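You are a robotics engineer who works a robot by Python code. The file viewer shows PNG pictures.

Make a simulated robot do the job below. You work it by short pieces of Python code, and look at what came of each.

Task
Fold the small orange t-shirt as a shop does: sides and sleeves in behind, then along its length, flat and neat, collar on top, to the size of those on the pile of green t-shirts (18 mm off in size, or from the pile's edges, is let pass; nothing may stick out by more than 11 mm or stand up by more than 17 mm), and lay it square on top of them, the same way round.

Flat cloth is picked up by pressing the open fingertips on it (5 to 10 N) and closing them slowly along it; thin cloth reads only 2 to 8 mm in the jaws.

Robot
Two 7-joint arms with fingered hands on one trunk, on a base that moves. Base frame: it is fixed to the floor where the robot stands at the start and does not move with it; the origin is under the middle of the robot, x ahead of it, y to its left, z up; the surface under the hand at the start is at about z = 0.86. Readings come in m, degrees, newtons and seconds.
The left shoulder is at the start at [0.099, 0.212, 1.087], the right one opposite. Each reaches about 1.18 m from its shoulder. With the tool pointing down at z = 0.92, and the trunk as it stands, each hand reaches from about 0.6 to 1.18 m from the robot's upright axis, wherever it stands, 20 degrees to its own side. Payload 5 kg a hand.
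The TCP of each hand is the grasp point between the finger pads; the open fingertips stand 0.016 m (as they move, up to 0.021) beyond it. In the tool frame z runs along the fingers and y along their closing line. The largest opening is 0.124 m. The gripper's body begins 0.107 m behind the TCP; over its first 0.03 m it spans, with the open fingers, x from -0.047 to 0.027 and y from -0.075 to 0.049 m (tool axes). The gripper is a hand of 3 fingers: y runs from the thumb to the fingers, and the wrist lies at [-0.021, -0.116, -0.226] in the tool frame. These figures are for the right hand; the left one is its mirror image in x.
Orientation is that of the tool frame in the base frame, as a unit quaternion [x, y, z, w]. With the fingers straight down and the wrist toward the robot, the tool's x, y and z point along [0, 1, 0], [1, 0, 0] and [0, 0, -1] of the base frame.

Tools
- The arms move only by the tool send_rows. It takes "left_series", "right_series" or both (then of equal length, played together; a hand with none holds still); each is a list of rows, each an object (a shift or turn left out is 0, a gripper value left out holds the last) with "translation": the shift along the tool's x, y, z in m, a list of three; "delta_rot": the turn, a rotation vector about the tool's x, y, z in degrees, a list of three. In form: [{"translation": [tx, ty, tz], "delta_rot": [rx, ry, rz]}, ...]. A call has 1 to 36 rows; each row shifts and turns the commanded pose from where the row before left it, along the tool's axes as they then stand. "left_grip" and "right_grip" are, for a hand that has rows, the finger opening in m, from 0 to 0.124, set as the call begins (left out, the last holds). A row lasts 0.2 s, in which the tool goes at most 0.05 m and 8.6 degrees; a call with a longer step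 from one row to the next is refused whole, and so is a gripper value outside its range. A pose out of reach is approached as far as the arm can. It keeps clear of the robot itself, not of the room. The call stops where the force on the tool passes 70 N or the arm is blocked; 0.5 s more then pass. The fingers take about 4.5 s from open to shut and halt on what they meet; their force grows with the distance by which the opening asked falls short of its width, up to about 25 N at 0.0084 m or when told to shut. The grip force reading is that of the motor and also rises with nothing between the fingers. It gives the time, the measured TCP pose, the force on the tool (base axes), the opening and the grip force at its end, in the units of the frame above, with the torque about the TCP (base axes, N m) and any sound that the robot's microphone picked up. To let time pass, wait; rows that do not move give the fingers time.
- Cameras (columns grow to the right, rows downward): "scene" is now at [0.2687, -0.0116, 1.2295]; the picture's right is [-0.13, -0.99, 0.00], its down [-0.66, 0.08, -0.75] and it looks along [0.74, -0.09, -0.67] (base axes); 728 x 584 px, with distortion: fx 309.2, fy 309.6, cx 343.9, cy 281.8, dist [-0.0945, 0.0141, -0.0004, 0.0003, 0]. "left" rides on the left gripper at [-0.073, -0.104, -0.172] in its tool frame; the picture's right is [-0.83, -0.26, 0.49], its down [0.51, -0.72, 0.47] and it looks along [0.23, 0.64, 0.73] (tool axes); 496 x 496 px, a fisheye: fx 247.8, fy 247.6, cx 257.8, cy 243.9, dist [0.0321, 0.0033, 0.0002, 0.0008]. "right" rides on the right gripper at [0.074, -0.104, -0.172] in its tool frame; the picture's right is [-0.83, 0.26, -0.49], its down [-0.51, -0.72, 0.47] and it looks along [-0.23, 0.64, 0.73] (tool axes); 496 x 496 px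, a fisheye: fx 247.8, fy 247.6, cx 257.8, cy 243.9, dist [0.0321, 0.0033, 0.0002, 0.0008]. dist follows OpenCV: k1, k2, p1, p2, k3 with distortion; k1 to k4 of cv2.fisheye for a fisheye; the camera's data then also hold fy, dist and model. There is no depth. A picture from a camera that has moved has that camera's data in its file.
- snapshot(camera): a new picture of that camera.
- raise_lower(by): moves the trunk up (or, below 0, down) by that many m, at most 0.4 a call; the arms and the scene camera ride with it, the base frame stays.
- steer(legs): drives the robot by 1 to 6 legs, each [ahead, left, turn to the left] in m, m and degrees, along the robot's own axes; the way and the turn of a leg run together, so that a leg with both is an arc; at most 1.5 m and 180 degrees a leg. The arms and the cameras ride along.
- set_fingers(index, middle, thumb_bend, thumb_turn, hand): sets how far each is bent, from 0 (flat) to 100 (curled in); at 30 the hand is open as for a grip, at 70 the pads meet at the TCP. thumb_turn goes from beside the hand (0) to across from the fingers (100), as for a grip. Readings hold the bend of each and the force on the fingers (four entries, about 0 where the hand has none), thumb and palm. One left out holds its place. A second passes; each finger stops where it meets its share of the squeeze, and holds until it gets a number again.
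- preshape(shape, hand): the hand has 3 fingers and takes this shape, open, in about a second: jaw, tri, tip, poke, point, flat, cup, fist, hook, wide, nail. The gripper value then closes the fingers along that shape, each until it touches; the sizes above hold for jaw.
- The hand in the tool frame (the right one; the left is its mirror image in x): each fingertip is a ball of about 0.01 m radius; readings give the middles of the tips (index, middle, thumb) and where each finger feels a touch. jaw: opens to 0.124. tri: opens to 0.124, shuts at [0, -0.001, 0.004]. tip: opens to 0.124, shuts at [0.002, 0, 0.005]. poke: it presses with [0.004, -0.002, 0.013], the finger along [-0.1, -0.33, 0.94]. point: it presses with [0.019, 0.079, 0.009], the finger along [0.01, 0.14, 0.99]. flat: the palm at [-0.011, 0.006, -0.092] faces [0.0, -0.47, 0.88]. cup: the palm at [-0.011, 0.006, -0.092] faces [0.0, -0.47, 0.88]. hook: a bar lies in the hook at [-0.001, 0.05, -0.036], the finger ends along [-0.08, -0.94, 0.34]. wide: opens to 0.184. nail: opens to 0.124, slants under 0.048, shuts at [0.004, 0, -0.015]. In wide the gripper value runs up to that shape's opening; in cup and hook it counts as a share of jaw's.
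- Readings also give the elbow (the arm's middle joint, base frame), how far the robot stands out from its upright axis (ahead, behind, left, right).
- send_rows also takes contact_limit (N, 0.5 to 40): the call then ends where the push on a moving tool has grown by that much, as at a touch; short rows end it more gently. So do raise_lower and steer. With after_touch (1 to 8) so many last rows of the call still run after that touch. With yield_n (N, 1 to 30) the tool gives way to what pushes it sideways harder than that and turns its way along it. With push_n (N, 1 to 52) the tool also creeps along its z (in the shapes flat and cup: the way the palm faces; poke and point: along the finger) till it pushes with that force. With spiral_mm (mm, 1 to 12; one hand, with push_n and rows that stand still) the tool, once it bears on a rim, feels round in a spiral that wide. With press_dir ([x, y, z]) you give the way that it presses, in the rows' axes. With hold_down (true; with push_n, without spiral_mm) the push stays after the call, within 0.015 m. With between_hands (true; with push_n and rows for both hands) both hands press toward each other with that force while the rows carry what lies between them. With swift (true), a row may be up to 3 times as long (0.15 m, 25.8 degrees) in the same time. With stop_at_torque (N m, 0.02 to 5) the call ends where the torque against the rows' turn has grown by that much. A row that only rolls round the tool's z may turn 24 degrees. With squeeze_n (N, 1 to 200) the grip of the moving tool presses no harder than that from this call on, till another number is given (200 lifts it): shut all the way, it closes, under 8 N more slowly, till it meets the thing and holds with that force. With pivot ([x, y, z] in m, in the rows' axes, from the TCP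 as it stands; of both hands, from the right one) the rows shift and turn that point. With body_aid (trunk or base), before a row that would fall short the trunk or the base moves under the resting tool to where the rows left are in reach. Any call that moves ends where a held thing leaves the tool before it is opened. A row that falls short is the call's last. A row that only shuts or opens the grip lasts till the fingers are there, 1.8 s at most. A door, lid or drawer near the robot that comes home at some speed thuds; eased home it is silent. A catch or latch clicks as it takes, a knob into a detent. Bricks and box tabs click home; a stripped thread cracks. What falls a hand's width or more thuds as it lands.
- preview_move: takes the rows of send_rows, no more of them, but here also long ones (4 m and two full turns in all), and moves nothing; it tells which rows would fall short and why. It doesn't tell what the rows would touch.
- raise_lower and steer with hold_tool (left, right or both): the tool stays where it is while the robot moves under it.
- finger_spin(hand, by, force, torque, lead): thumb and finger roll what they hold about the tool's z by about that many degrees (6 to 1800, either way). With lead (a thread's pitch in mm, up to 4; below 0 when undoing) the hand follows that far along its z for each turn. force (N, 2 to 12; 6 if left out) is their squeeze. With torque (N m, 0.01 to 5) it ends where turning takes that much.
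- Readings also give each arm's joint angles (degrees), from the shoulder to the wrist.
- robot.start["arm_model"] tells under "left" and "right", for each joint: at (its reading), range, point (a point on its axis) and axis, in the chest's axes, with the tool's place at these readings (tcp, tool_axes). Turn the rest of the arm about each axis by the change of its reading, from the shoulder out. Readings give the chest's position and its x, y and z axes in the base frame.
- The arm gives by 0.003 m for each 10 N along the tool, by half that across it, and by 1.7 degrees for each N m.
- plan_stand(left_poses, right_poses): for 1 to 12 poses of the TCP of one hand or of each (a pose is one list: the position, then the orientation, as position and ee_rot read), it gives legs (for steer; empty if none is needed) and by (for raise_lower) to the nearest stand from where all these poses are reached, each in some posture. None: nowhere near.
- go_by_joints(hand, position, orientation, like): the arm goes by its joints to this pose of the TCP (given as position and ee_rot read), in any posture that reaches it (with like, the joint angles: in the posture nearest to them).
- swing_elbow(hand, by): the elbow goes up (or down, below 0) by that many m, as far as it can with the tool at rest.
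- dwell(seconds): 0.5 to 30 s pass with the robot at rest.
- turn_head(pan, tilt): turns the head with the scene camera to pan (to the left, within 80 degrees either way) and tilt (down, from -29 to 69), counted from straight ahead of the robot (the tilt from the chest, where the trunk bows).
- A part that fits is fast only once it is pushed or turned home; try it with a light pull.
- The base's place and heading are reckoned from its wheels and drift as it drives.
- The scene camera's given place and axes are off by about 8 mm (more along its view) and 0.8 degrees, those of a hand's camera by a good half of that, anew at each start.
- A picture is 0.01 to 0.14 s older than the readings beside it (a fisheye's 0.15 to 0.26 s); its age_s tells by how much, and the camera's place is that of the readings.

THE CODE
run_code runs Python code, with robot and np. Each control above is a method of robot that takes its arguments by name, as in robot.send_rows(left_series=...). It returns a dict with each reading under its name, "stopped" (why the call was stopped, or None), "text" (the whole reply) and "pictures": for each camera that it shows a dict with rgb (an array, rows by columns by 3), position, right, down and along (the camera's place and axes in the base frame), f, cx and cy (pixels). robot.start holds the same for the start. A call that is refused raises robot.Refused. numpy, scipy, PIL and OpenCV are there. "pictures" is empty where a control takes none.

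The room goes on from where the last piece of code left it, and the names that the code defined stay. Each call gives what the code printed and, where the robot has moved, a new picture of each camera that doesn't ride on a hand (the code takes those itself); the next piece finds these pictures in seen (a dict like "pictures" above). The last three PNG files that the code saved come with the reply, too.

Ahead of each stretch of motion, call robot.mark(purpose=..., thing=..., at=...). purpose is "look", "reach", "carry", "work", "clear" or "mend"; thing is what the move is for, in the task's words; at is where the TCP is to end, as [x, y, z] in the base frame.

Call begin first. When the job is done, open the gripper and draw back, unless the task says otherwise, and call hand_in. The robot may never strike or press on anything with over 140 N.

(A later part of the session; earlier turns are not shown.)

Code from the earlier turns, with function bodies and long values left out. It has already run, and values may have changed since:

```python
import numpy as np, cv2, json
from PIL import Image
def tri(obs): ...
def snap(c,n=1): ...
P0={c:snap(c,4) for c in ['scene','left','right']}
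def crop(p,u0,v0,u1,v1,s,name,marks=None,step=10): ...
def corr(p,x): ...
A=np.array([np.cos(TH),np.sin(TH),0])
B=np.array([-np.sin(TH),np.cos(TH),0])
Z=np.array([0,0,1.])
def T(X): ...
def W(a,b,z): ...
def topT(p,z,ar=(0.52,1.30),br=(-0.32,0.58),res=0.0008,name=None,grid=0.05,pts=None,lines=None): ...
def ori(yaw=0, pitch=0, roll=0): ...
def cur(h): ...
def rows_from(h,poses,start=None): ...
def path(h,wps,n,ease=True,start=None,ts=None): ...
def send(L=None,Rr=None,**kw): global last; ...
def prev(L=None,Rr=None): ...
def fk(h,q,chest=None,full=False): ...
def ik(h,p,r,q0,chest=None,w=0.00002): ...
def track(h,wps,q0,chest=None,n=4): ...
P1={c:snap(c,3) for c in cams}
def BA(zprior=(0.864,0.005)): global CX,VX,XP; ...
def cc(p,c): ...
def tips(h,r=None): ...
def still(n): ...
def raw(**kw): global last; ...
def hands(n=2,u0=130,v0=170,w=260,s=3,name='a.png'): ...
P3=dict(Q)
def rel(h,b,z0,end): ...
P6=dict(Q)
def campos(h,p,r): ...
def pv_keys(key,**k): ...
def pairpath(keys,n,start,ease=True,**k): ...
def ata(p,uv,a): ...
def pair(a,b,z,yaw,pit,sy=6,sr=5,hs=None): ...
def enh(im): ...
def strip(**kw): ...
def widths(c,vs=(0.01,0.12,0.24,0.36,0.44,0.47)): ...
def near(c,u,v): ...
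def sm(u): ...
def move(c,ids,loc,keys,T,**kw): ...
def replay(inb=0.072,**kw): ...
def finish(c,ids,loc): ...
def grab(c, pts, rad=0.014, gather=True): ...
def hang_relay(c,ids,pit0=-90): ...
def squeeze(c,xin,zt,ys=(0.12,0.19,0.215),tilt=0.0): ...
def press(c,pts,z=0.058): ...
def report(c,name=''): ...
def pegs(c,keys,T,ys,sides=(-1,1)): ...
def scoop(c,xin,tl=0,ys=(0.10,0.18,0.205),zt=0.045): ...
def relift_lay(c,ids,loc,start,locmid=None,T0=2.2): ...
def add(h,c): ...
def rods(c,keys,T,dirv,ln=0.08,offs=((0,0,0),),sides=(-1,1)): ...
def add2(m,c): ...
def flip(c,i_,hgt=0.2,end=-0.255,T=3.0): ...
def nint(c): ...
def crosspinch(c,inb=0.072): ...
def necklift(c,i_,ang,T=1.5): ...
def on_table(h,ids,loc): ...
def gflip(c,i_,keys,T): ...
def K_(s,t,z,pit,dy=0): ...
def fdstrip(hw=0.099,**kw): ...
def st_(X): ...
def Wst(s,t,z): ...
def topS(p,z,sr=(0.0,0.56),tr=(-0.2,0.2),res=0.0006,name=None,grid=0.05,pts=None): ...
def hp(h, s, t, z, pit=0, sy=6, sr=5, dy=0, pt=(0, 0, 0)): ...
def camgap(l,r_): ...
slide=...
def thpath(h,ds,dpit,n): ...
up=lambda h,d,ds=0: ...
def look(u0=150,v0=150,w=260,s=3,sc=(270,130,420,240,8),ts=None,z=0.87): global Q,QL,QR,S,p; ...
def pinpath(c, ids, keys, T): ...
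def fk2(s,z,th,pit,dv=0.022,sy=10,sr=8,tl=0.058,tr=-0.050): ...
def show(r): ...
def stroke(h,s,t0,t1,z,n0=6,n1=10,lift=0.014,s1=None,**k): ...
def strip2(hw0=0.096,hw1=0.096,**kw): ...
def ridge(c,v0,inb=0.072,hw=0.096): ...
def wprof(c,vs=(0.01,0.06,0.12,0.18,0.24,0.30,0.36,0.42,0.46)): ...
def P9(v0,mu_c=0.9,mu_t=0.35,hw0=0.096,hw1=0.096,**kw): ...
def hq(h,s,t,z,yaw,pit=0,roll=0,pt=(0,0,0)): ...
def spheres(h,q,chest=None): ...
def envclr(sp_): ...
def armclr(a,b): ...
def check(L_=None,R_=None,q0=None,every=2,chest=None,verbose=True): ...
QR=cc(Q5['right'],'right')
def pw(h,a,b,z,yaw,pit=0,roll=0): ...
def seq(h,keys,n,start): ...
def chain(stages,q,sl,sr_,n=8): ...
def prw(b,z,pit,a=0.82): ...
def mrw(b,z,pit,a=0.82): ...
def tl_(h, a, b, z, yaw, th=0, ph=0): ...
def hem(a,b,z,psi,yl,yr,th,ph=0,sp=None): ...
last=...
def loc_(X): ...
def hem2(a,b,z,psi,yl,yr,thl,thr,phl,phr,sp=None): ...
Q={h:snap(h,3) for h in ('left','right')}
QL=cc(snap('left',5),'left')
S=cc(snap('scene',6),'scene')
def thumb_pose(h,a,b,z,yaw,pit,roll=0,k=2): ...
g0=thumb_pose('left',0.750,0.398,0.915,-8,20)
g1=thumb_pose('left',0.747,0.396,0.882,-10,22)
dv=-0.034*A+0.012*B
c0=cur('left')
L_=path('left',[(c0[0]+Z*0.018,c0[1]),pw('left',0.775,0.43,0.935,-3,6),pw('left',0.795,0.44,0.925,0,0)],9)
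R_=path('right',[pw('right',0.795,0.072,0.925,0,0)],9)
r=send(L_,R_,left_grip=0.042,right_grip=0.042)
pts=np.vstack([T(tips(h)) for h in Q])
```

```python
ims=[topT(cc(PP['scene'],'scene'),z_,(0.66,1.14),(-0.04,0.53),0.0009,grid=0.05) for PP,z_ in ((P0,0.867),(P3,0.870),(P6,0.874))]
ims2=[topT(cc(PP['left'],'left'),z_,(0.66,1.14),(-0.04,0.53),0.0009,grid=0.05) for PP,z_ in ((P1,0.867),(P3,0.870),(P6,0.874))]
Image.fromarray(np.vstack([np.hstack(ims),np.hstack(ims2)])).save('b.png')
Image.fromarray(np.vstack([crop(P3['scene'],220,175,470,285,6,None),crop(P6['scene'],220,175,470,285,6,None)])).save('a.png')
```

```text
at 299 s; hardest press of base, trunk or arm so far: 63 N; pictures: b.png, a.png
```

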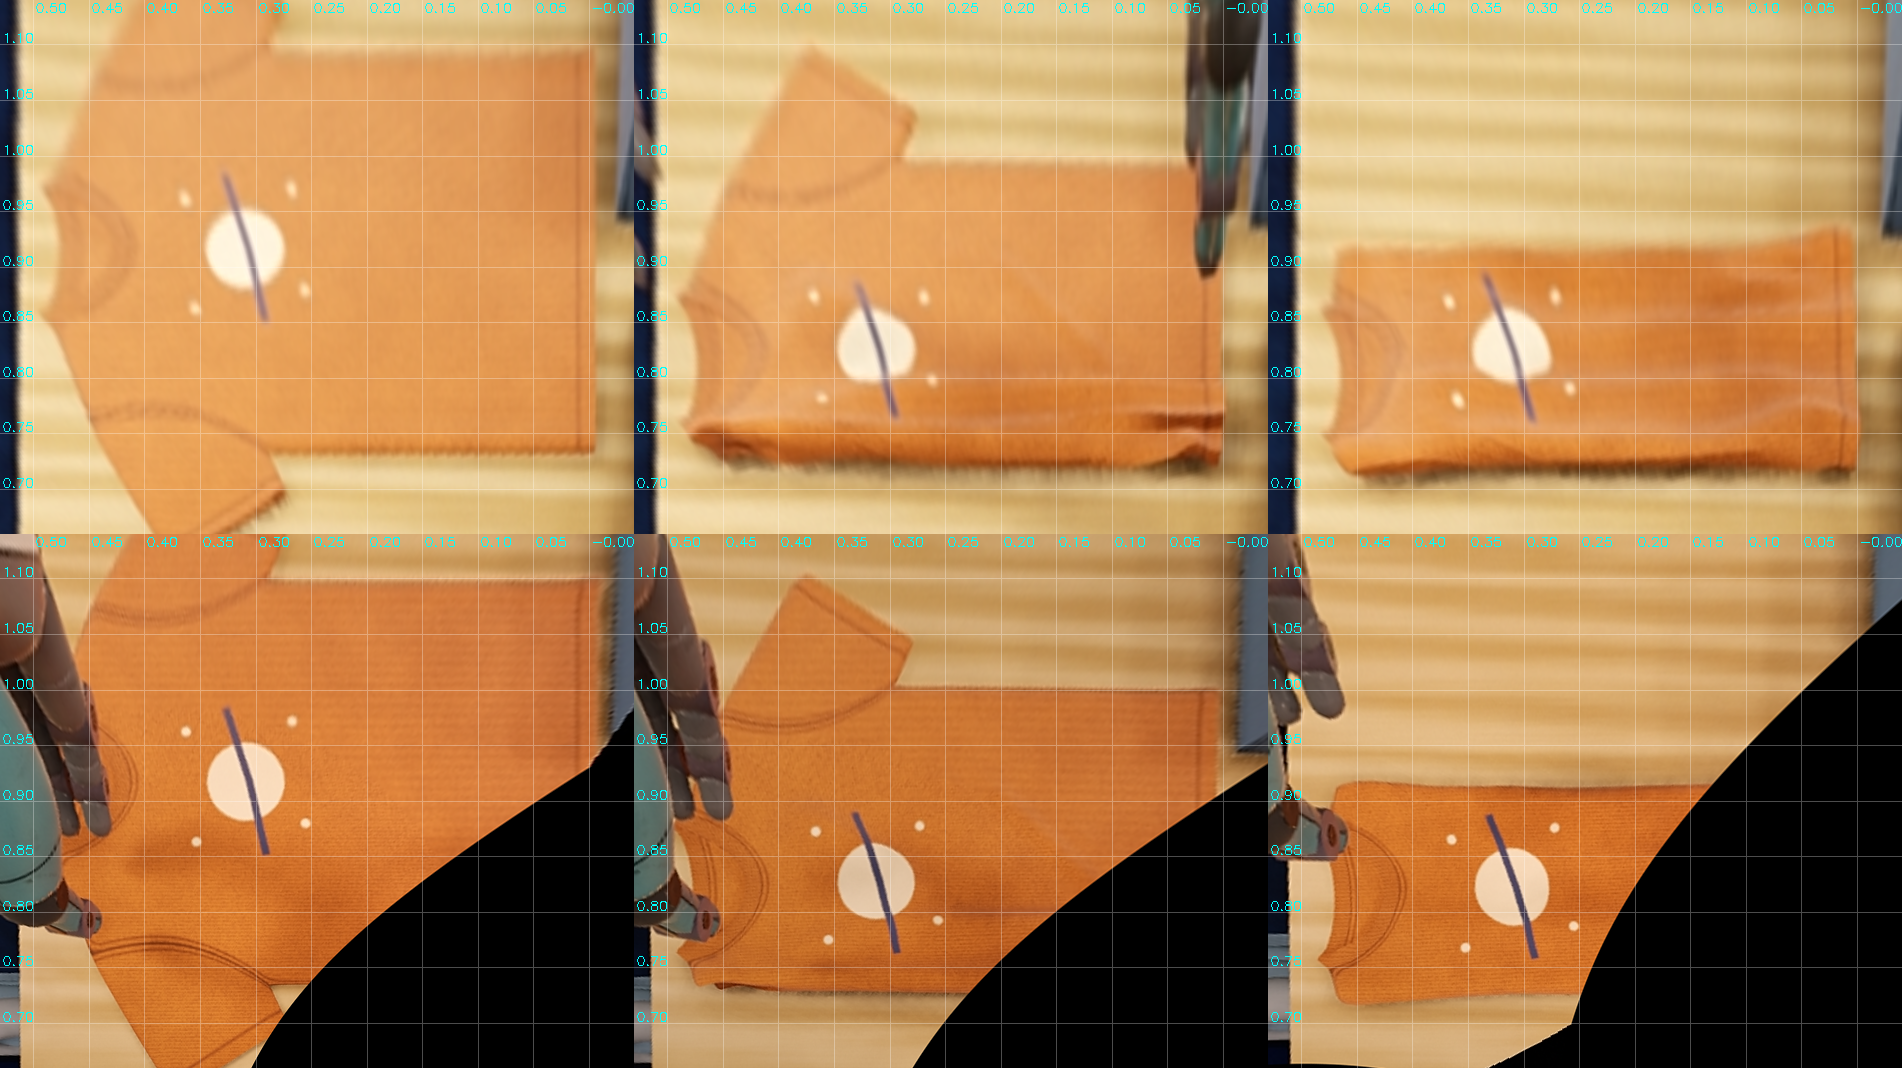

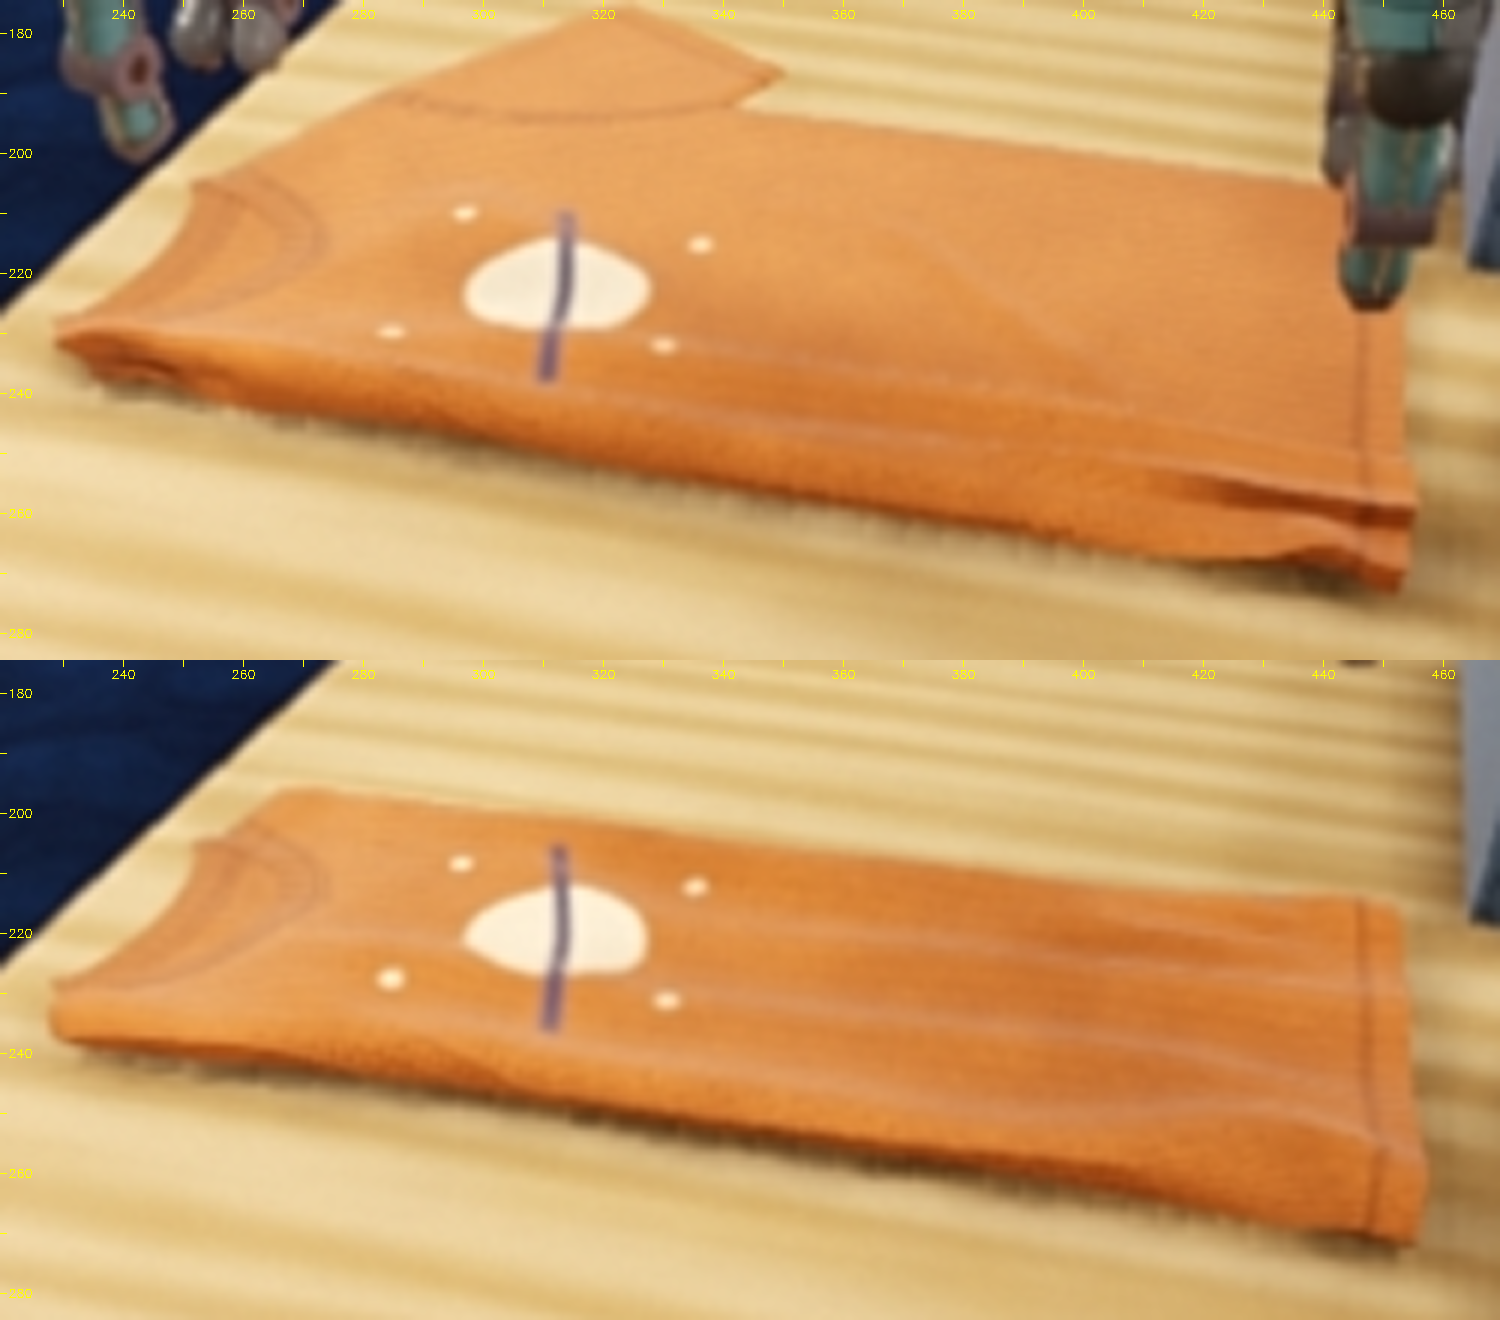

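```python
aNl,aNr,bL,bR=0.780,0.786,0.452,0.072
robot.mark(purpose='reach',thing='orange t-shirt: near side fold line',at=W(aNl,bL,0.881).tolist())
r=send(path('left',[(W(aNl,bL,0.887),ori())],5),path('right',[(W(aNr,bR,0.882),ori())],5))
r=raw(left_series=still(6),right_series=still(6),push_n=7)
print(np.vstack([T(tips(h)) for h in ('left','right')]).round(4))
look(130,180,300,3,sc=(220,170,460,290,6))
```

```text
t 300.1 stopped None
left T [0.7801 0.4521 0.8872] z [ 0.  0. -1.] y [1. 0. 0.] F [0.4 0.4 0. ] gap 0.0416 gf 0.0 ff [0.1, 0.1, 0.1, 0.1, 0.0, 0.1]
right T [0.786  0.0715 0.8818] z [ 0. -0. -1.] y [1. 0. 0.] F [ 0.3  0.3 -0.6] gap 0.0435 gf 0.1 ff [0.0, 0.1, 0.0, 0.0, 0.0, 0.0]
  elbows [0.257 0.645 1.071] [ 0.594 -0.382  1.044] j [123.0, 41.0, -83.0, 91.0, 70.0, -63.0, 32.0] [117.0, 54.0, -76.0, 117.0, 51.0, -94.0, 81.0]
t 301.7 stopped None
left T [0.7794 0.4521 0.8813] z [ 0. -0. -1.] y [1. 0. 0.] F [1.2 0.3 6.5] gap 0.0416 gf 0.1 ff [0.0, 0.0, 0.1, 0.1, 0.1, 0.1]
right T [0.7851 0.0713 0.8747] z [ 0. -0. -1.] y [1. 0. 0.] F [1.6 0.5 7.6] gap 0.0406 gf 0.1 ff [0.0, 0.0, 0.0, 0.1, 0.0, 0.0]
  elbows [0.257 0.645 1.068] [ 0.593 -0.382  1.04 ] j [123.0, 41.0, -83.0, 91.0, 69.0, -63.0, 32.0] [116.0, 54.0, -76.0, 118.0, 50.0, -93.0, 81.0]
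[[0.8102 0.4431 0.8763]
 [0.81   0.4686 0.8765]
 [0.7478 0.4517 0.8769]
 [0.8151 0.079  0.8707]
 [0.8155 0.0566 0.8694]
 [0.7545 0.0714 0.8702]]
at 302 s; hardest press of base, trunk or arm so far: 63 N; pictures: scene, a.png, s.png
```

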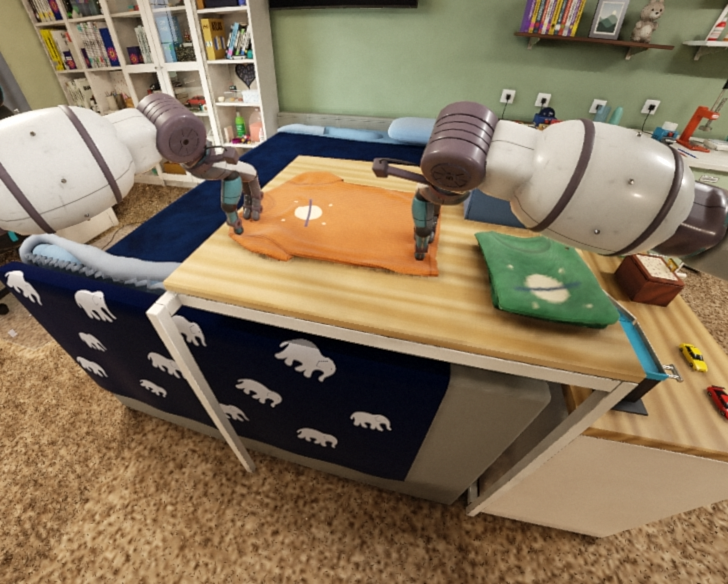

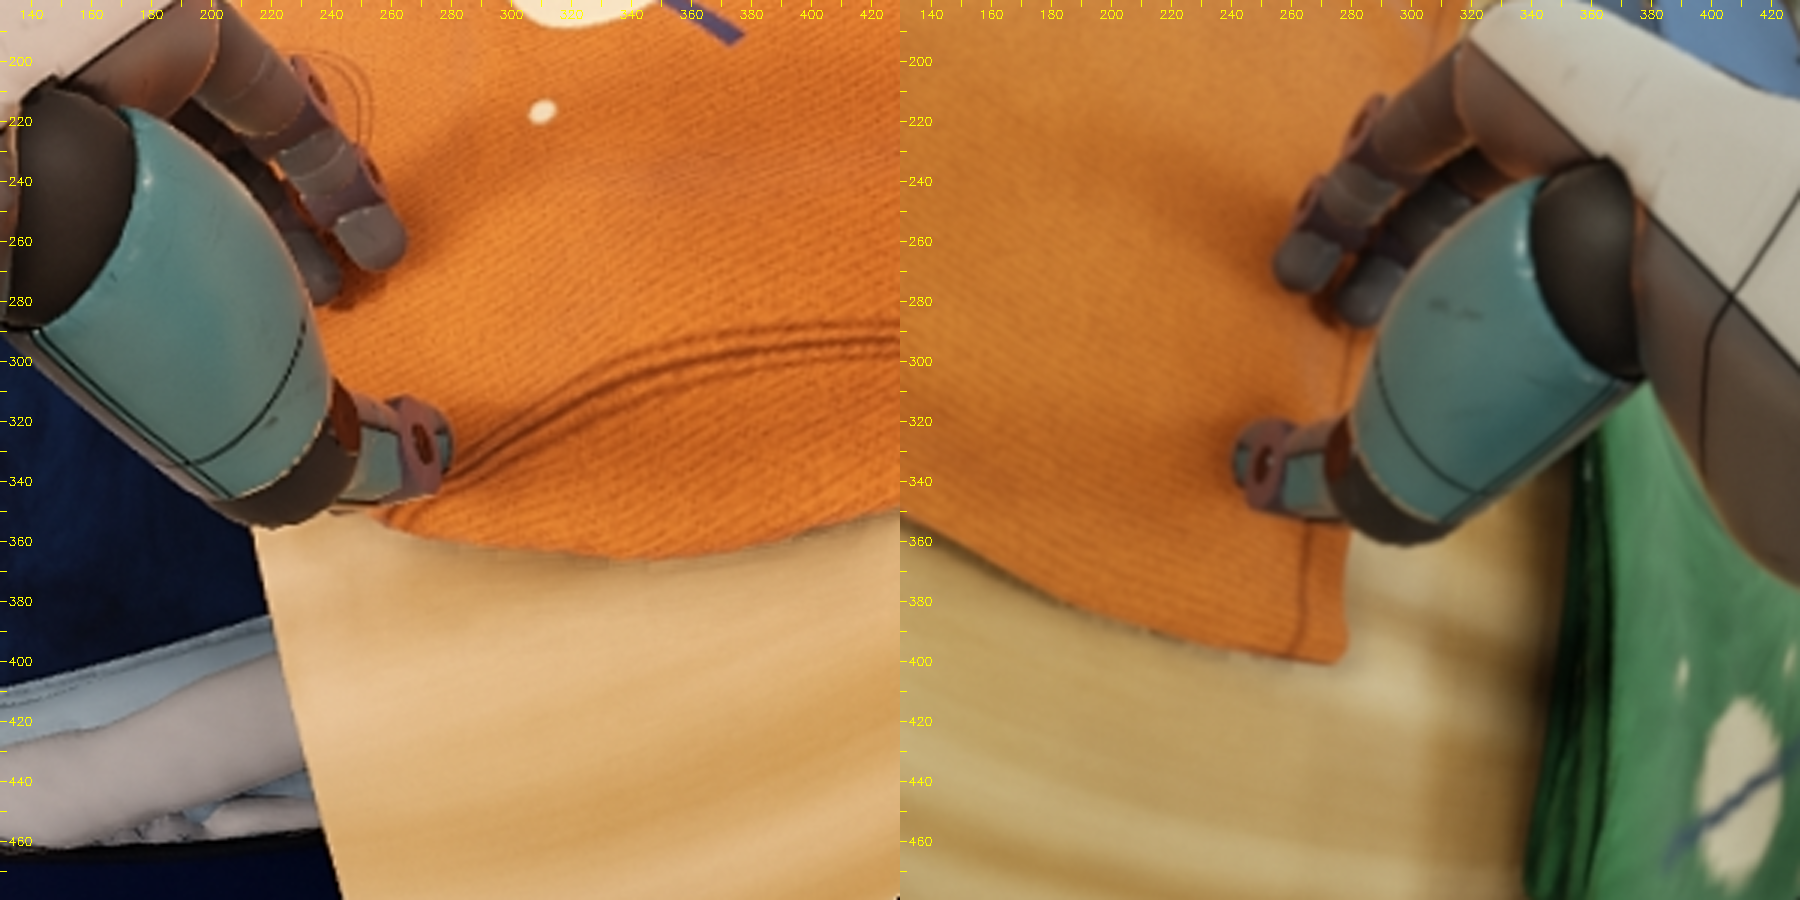

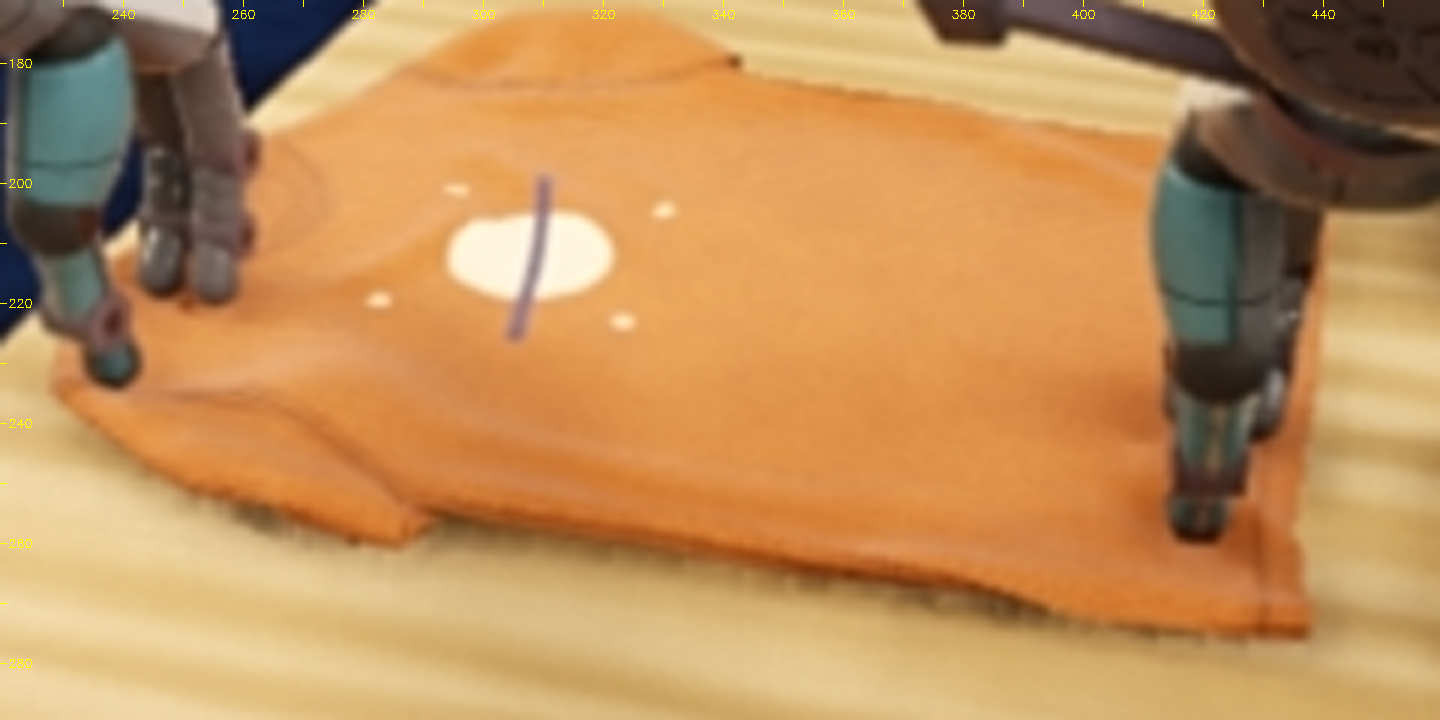

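```python
robot.mark(purpose='work',thing='orange t-shirt: pinch the near fold line',at=W(aNl,bL,0.881).tolist())
r=raw(left_series=still(12),right_series=still(12),push_n=7,left_grip=0.0,right_grip=0.0)
print(last['left_fingertips'],last['right_fingertips'])
zL0,zR0=0.883,0.877
def both(way,n,dl=-0.003,dr=0.003,st=None,db=0.001,**kw):
    L=path('left',[(W(a+dl,bL+db,zL0+dz),ori(0,p_)) for a,dz,p_ in way],n,start=st and st[0],**kw); Rr=path('right',[(W(a+dr,bR-db,zR0+dz),ori(0,p_)) for a,dz,p_ in way],n,start=st and st[1],**kw)
    return L,Rr
w1=[(0.795,0.025,0),(0.845,0.082,2),(0.948,0.195,8)]
w2=[(0.945,0.158,17),(0.897,0.128,28),(0.850,0.085,32),(0.820,0.052,32),(0.781,0.027,31),(0.746,0.011,29)]
L_,R_=both(w1,16); q_=check(L_,R_)
L2,R2=both(w2,24,st=(L_[-1],R_[-1])); q2=check(L2,R2,q0=q_)
r=prev(L_+L2[1::2],R_+R2[1::2])
if 'fall short' not in r['text']:
    robot.mark(purpose='work',thing='orange t-shirt: fold the near side and sleeve under',at=[float(x) for x in L_[-1][0]])
    r=send(L_,R_)
    look(0,0,496,2,sc=(220,80,480,290,5))
```

```text
t 306.1 stopped None
left T [0.7789 0.4515 0.8818] z [ 0. -0. -1.] y [1. 0. 0.] F [ 0.4 -0.9  6.7] gap 0.0 gf 24.7 ff [0.1, 0.1, 0.1, 0.1, 0.0, 0.1]
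right T [0.7848 0.0715 0.8745] z [ 0.  0. -1.] y [1. 0. 0.] F [-0.8  0.6  7.4] gap 0.0 gf 25.5 ff [0.0, 0.0, 0.1, 0.1, 0.1, 0.1]
  elbows [0.257 0.645 1.067] [ 0.594 -0.382  1.039] j [123.0, 41.0, -83.0, 91.0, 69.0, -63.0, 32.0] [116.0, 54.0, -76.0, 117.0, 50.0, -93.0, 81.0]
[[-0.0085, 0.0037, 0.0043], [0.0146, 0.0035, 0.0036], [0.0002, -0.0137, 0.0047]] [[0.0081, 0.0034, 0.0058], [-0.0154, 0.0035, 0.0038], [-0.0026, -0.0109, 0.0035]]
check {'arm': (0.189, 'cam-cam', 0), 'left': (0.075, 'thumb-table', 0), 'right': (0.068, 'thumb-table', 0)} ikerr 0.0 q [134.0, 21.0, -77.0, 55.0, 77.0, -63.0, 14.0] [130.0, 46.0, -72.0, 91.0, 52.0, -91.0, 60.0]
check {'arm': (0.19, 'cam-cam', 22), 'left': (0.047, 'thumb-table', 23), 'right': (0.041, 'thumb-table', 23)} ikerr 0.0 q [108.0, 54.0, -73.0, 112.0, 34.0, -44.0, 52.0] [113.0, 55.0, -84.0, 134.0, 15.0, -101.0, 93.0]
every row is in reach
left fingertips at the last pose, as now bent (base frame): [[0.863, 0.129, 0.886], [0.87, 0.151, 0.886], [0.851, 0.143, 0.877]]
right fingertips at the last pose, as now bent (base frame): [[0.729, -0.212, 0.882], [0.72, -0.233, 0.883], [0.713, -0.216, 0.875]]
t 309.8 stopped None
left T [0.9463 0.4519 1.072 ] z [ 0.13  0.01 -0.99] y [ 0.99 -0.    0.13] F [ 0.5  0.  -0.3] gap 0.0 gf 25.3 ff [0.1, 0.0, 0.1, 0.1, 0.0, 0.0]
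right T [0.9522 0.0709 1.0676] z [ 0.14 -0.   -0.99] y [ 0.99 -0.    0.14] F [ 0.3  1.  -1.1] gap 0.0 gf 25.4 ff [0.1, 0.1, 0.0, 0.1, 0.1, 0.0]
  elbows [0.381 0.531 1.151] [ 0.623 -0.32   1.115] j [133.0, 21.0, -76.0, 56.0, 76.0, -64.0, 14.0] [129.0, 46.0, -71.0, 91.0, 51.0, -91.0, 60.0]
at 311 s; hardest press of base, trunk or arm so far: 63 N; pictures: scene, a.png, s.png
```

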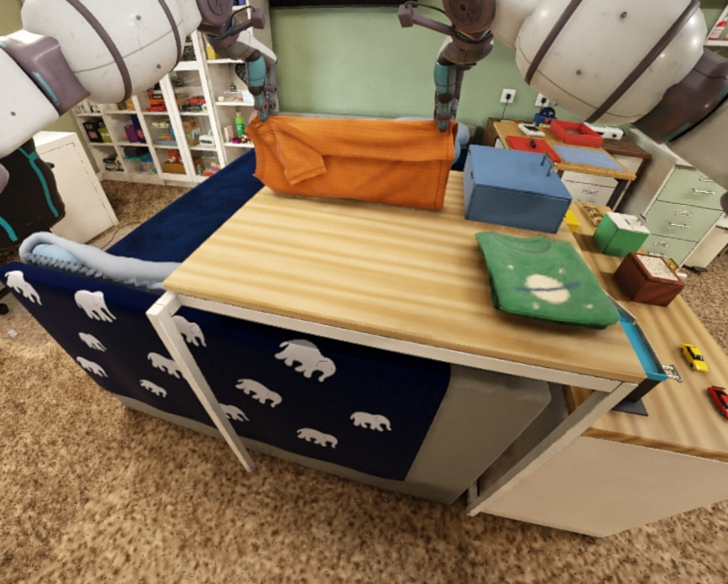

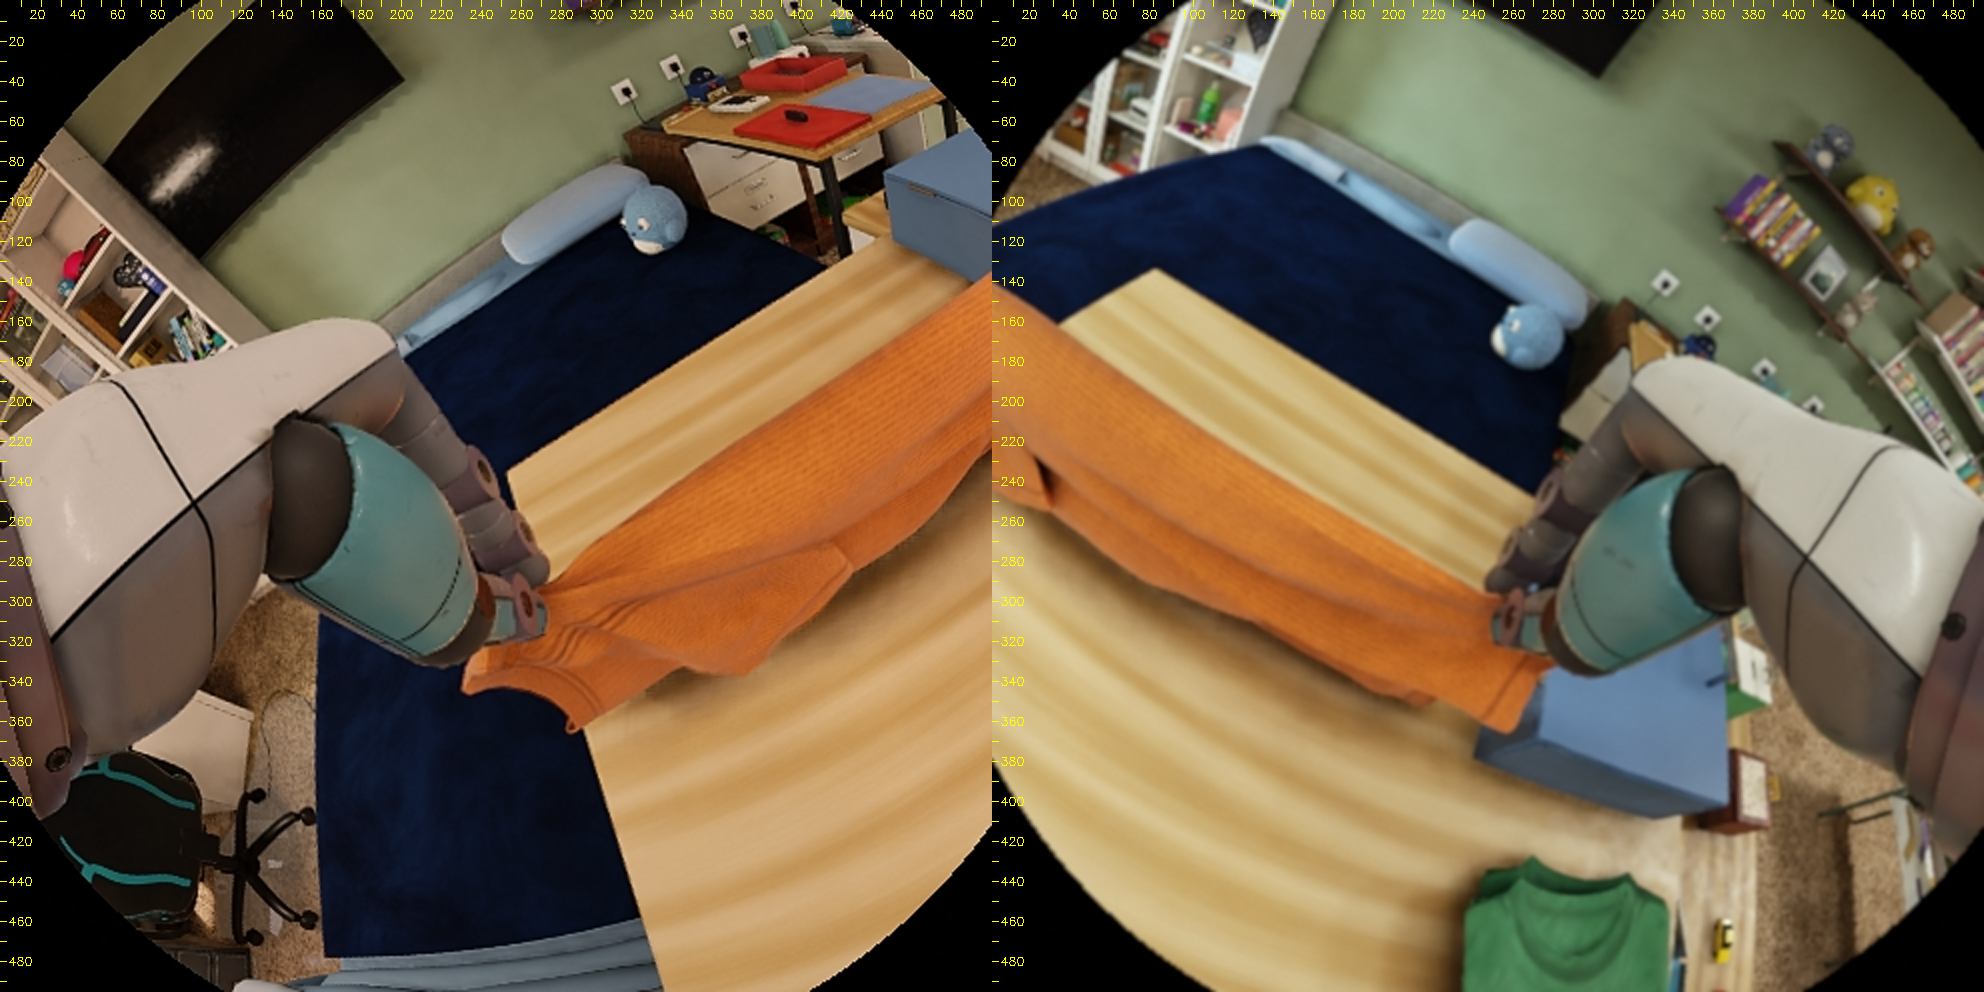

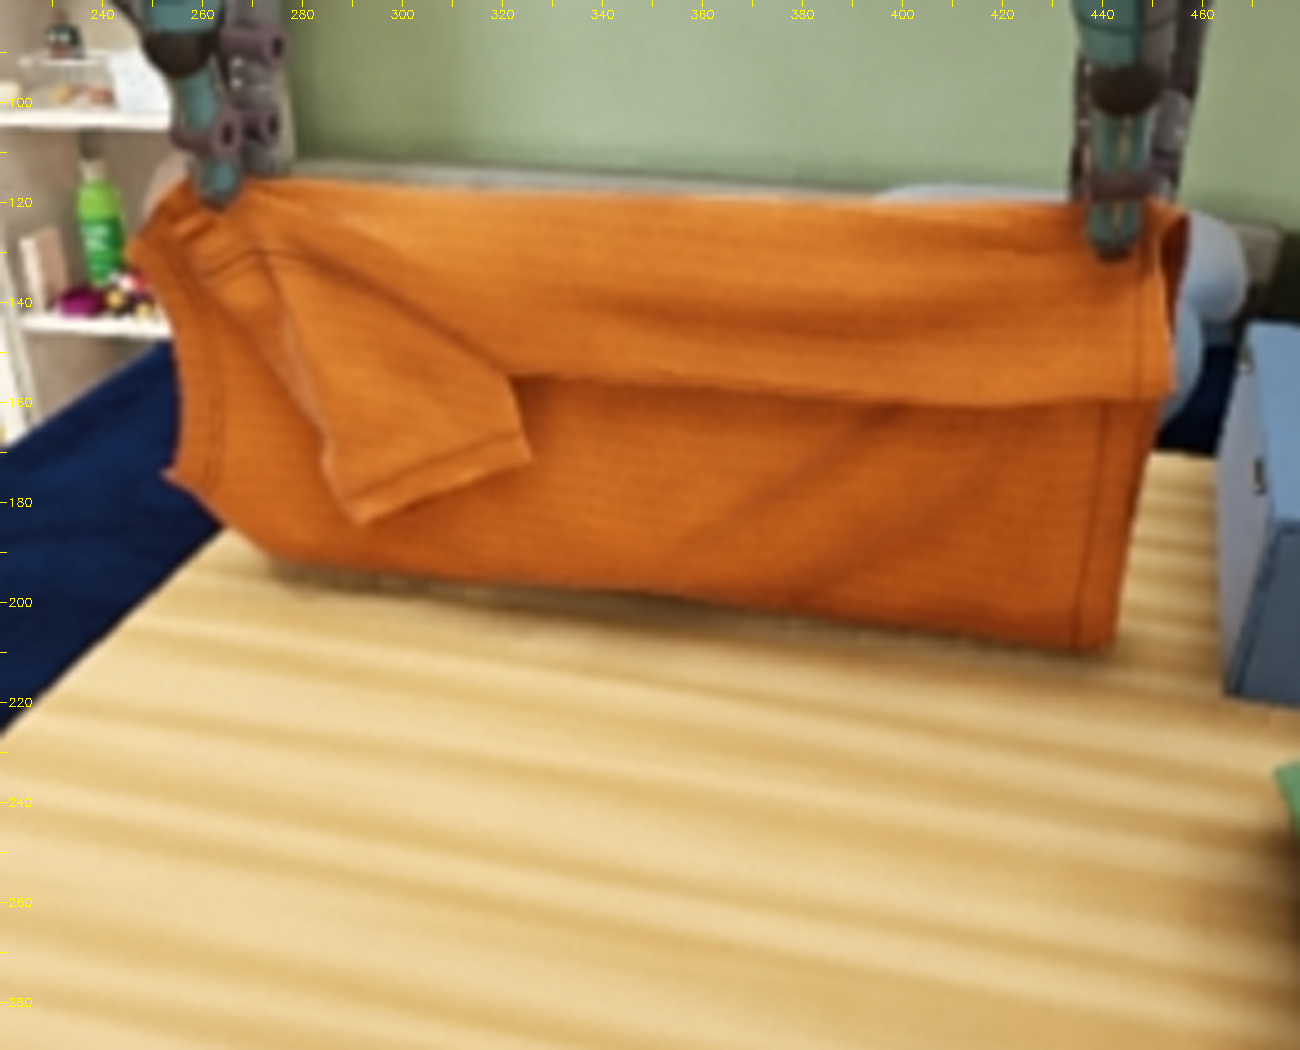

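```python
w2=[(0.935,0.160,17),(0.895,0.128,27),(0.850,0.085,31),(0.820,0.052,31),(0.781,0.027,31),(0.746,0.011,30)]
L2,R2=both(w2,24); check(L2,R2)
robot.mark(purpose='work',thing='orange t-shirt: fold the near side and sleeve under',at=[float(x) for x in L2[-1][0]])
r=send(L2[:15],R2[:15])
look(100,100,396,2,sc=(220,130,480,290,5))
check(L2[15:],R2[15:])
```

```text
check {'arm': (0.188, 'cam-cam', 0), 'left': (0.046, 'thumb-table', 23), 'right': (0.04, 'thumb-table', 23)} ikerr 0.0 q [106.0, 54.0, -72.0, 112.0, 33.0, -43.0, 52.0] [113.0, 55.0, -84.0, 134.0, 14.0, -101.0, 93.0]
t 314.1 stopped None
left T [0.8419 0.4534 0.9614] z [ 0.51 -0.   -0.86] y [0.86 0.01 0.51] F [ 0.3  0.1 -0.3] gap 0.0 gf 25.2 ff [0.1, 0.0, 0.0, 0.1, 0.1, 0.1]
right T [0.848  0.0708 0.9562] z [ 0.51 -0.   -0.86] y [0.86 0.   0.51] F [ 0.3  1.  -0.8] gap 0.0 gf 25.0 ff [0.1, 0.0, 0.0, 0.0, 0.0, 0.0]
  elbows [0.228 0.658 1.033] [ 0.591 -0.389  1.048] j [116.0, 45.0, -75.0, 98.0, 41.0, -42.0, 47.0] [118.0, 55.0, -79.0, 122.0, 20.0, -92.0, 84.0]
check {'arm': (0.19, 'cam-cam', 8), 'left': (0.046, 'thumb-table', 8), 'right': (0.04, 'thumb-table', 8)} ikerr 0.0 q [108.0, 55.0, -75.0, 112.0, 32.0, -43.0, 54.0] [113.0, 55.0, -84.0, 134.0, 14.0, -101.0, 93.0]
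at 315 s; hardest press of base, trunk or arm so far: 63 N; pictures: scene, a.png, s.png
```

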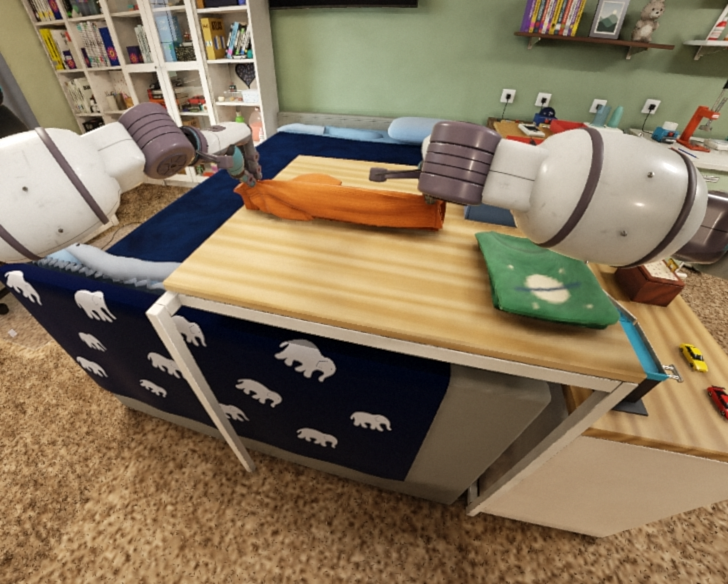

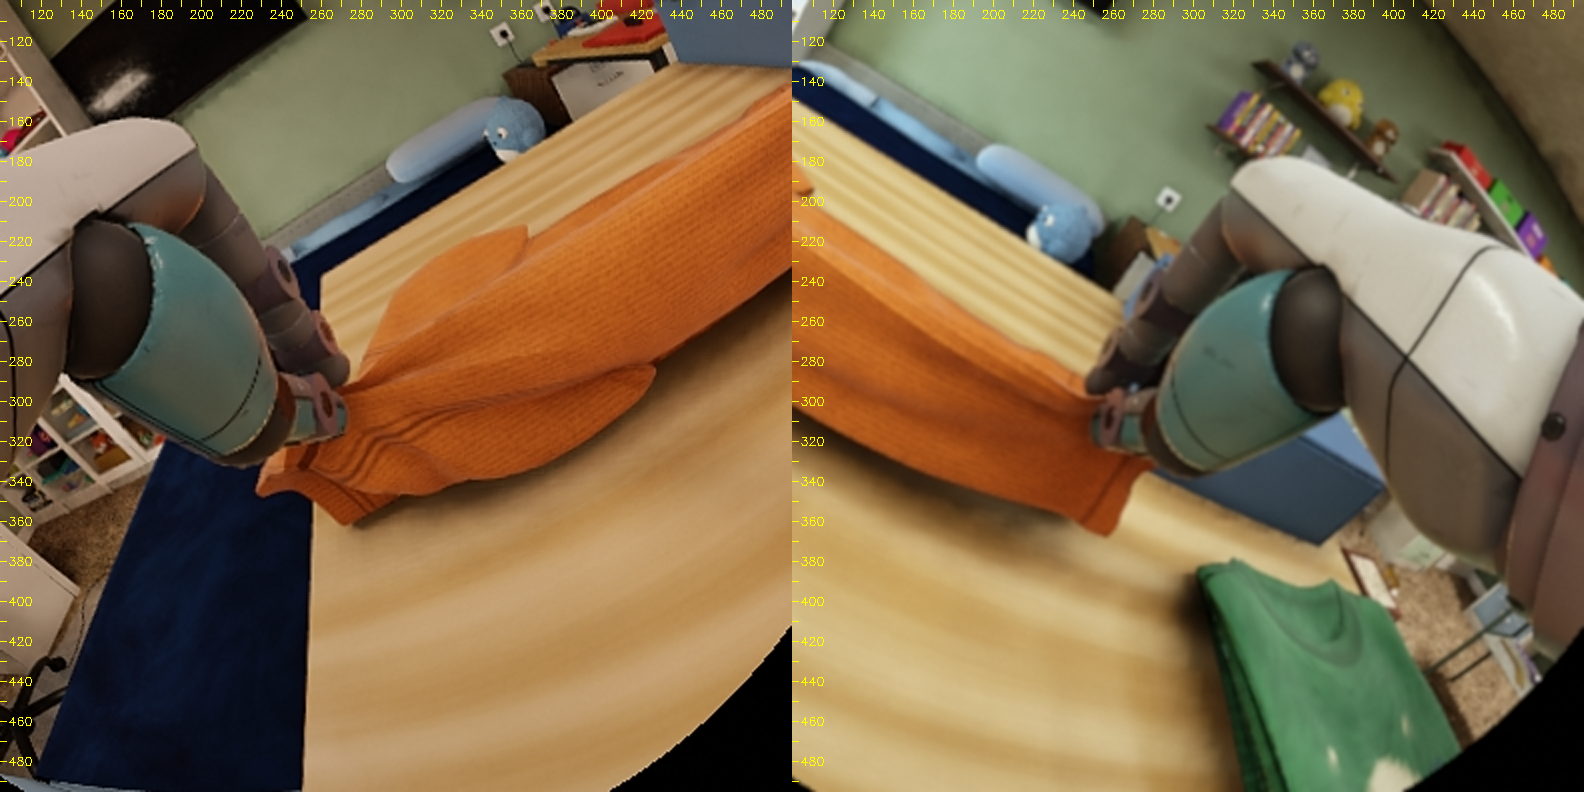

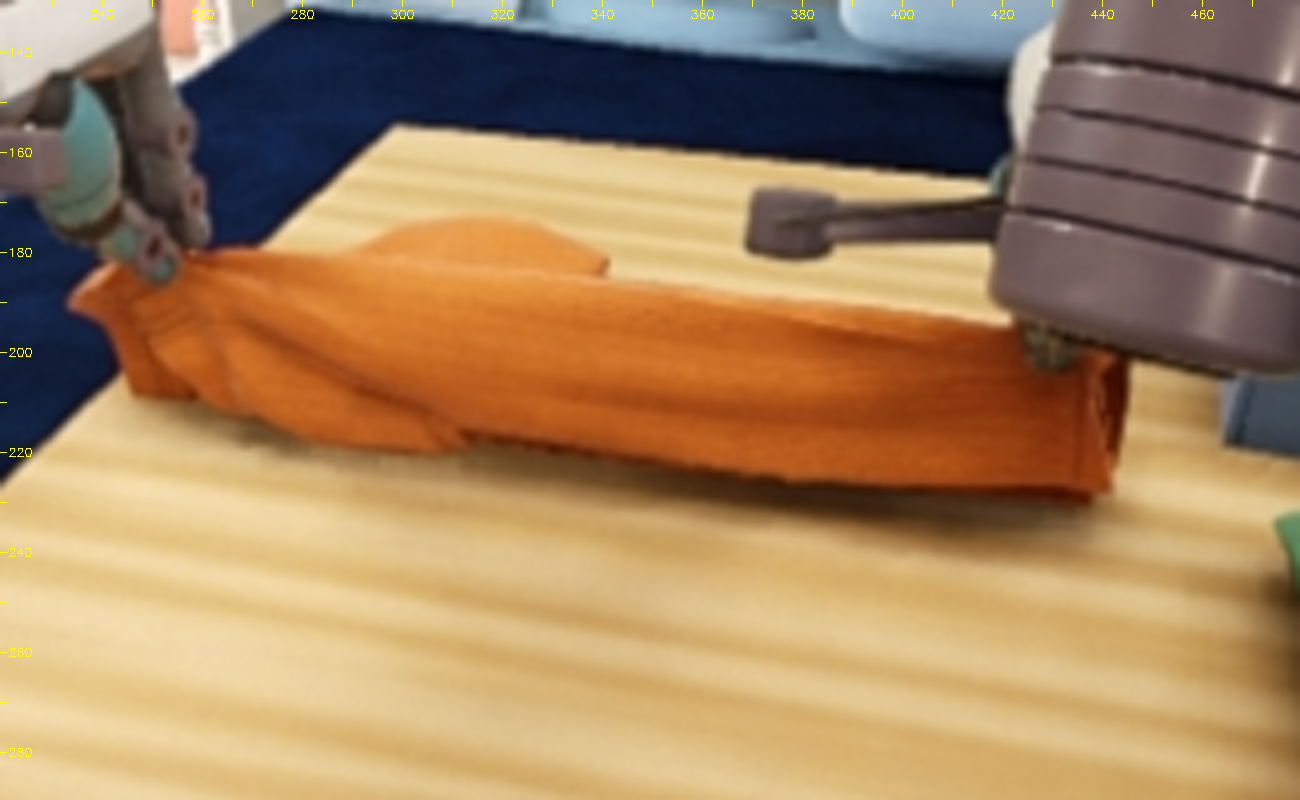

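```python
r=send(L2[15:],R2[15:])
look(100,100,396,2,sc=(200,150,480,310,5))
```

```text
t 316.9 stopped None
left T [0.7436 0.4525 0.8939] z [ 0.51 -0.   -0.86] y [ 0.86 -0.    0.51] F [0.7 0.3 0.1] gap 0.0 gf 24.9 ff [0.1, 0.1, 0.0, 0.0, 0.1, 0.0]
right T [0.7491 0.0719 0.888 ] z [ 0.5   0.01 -0.87] y [ 0.87 -0.    0.5 ] F [ 0.4  0.6 -1. ] gap 0.0 gf 25.2 ff [0.1, 0.0, 0.1, 0.0, 0.0, 0.0]
  elbows [0.142 0.688 1.002] [ 0.586 -0.39   1.015] j [108.0, 55.0, -74.0, 112.0, 32.0, -42.0, 54.0] [112.0, 55.0, -83.0, 134.0, 14.0, -101.0, 93.0]
at 317 s; hardest press of base, trunk or arm so far: 63 N; pictures: scene, a.png, s.png
```

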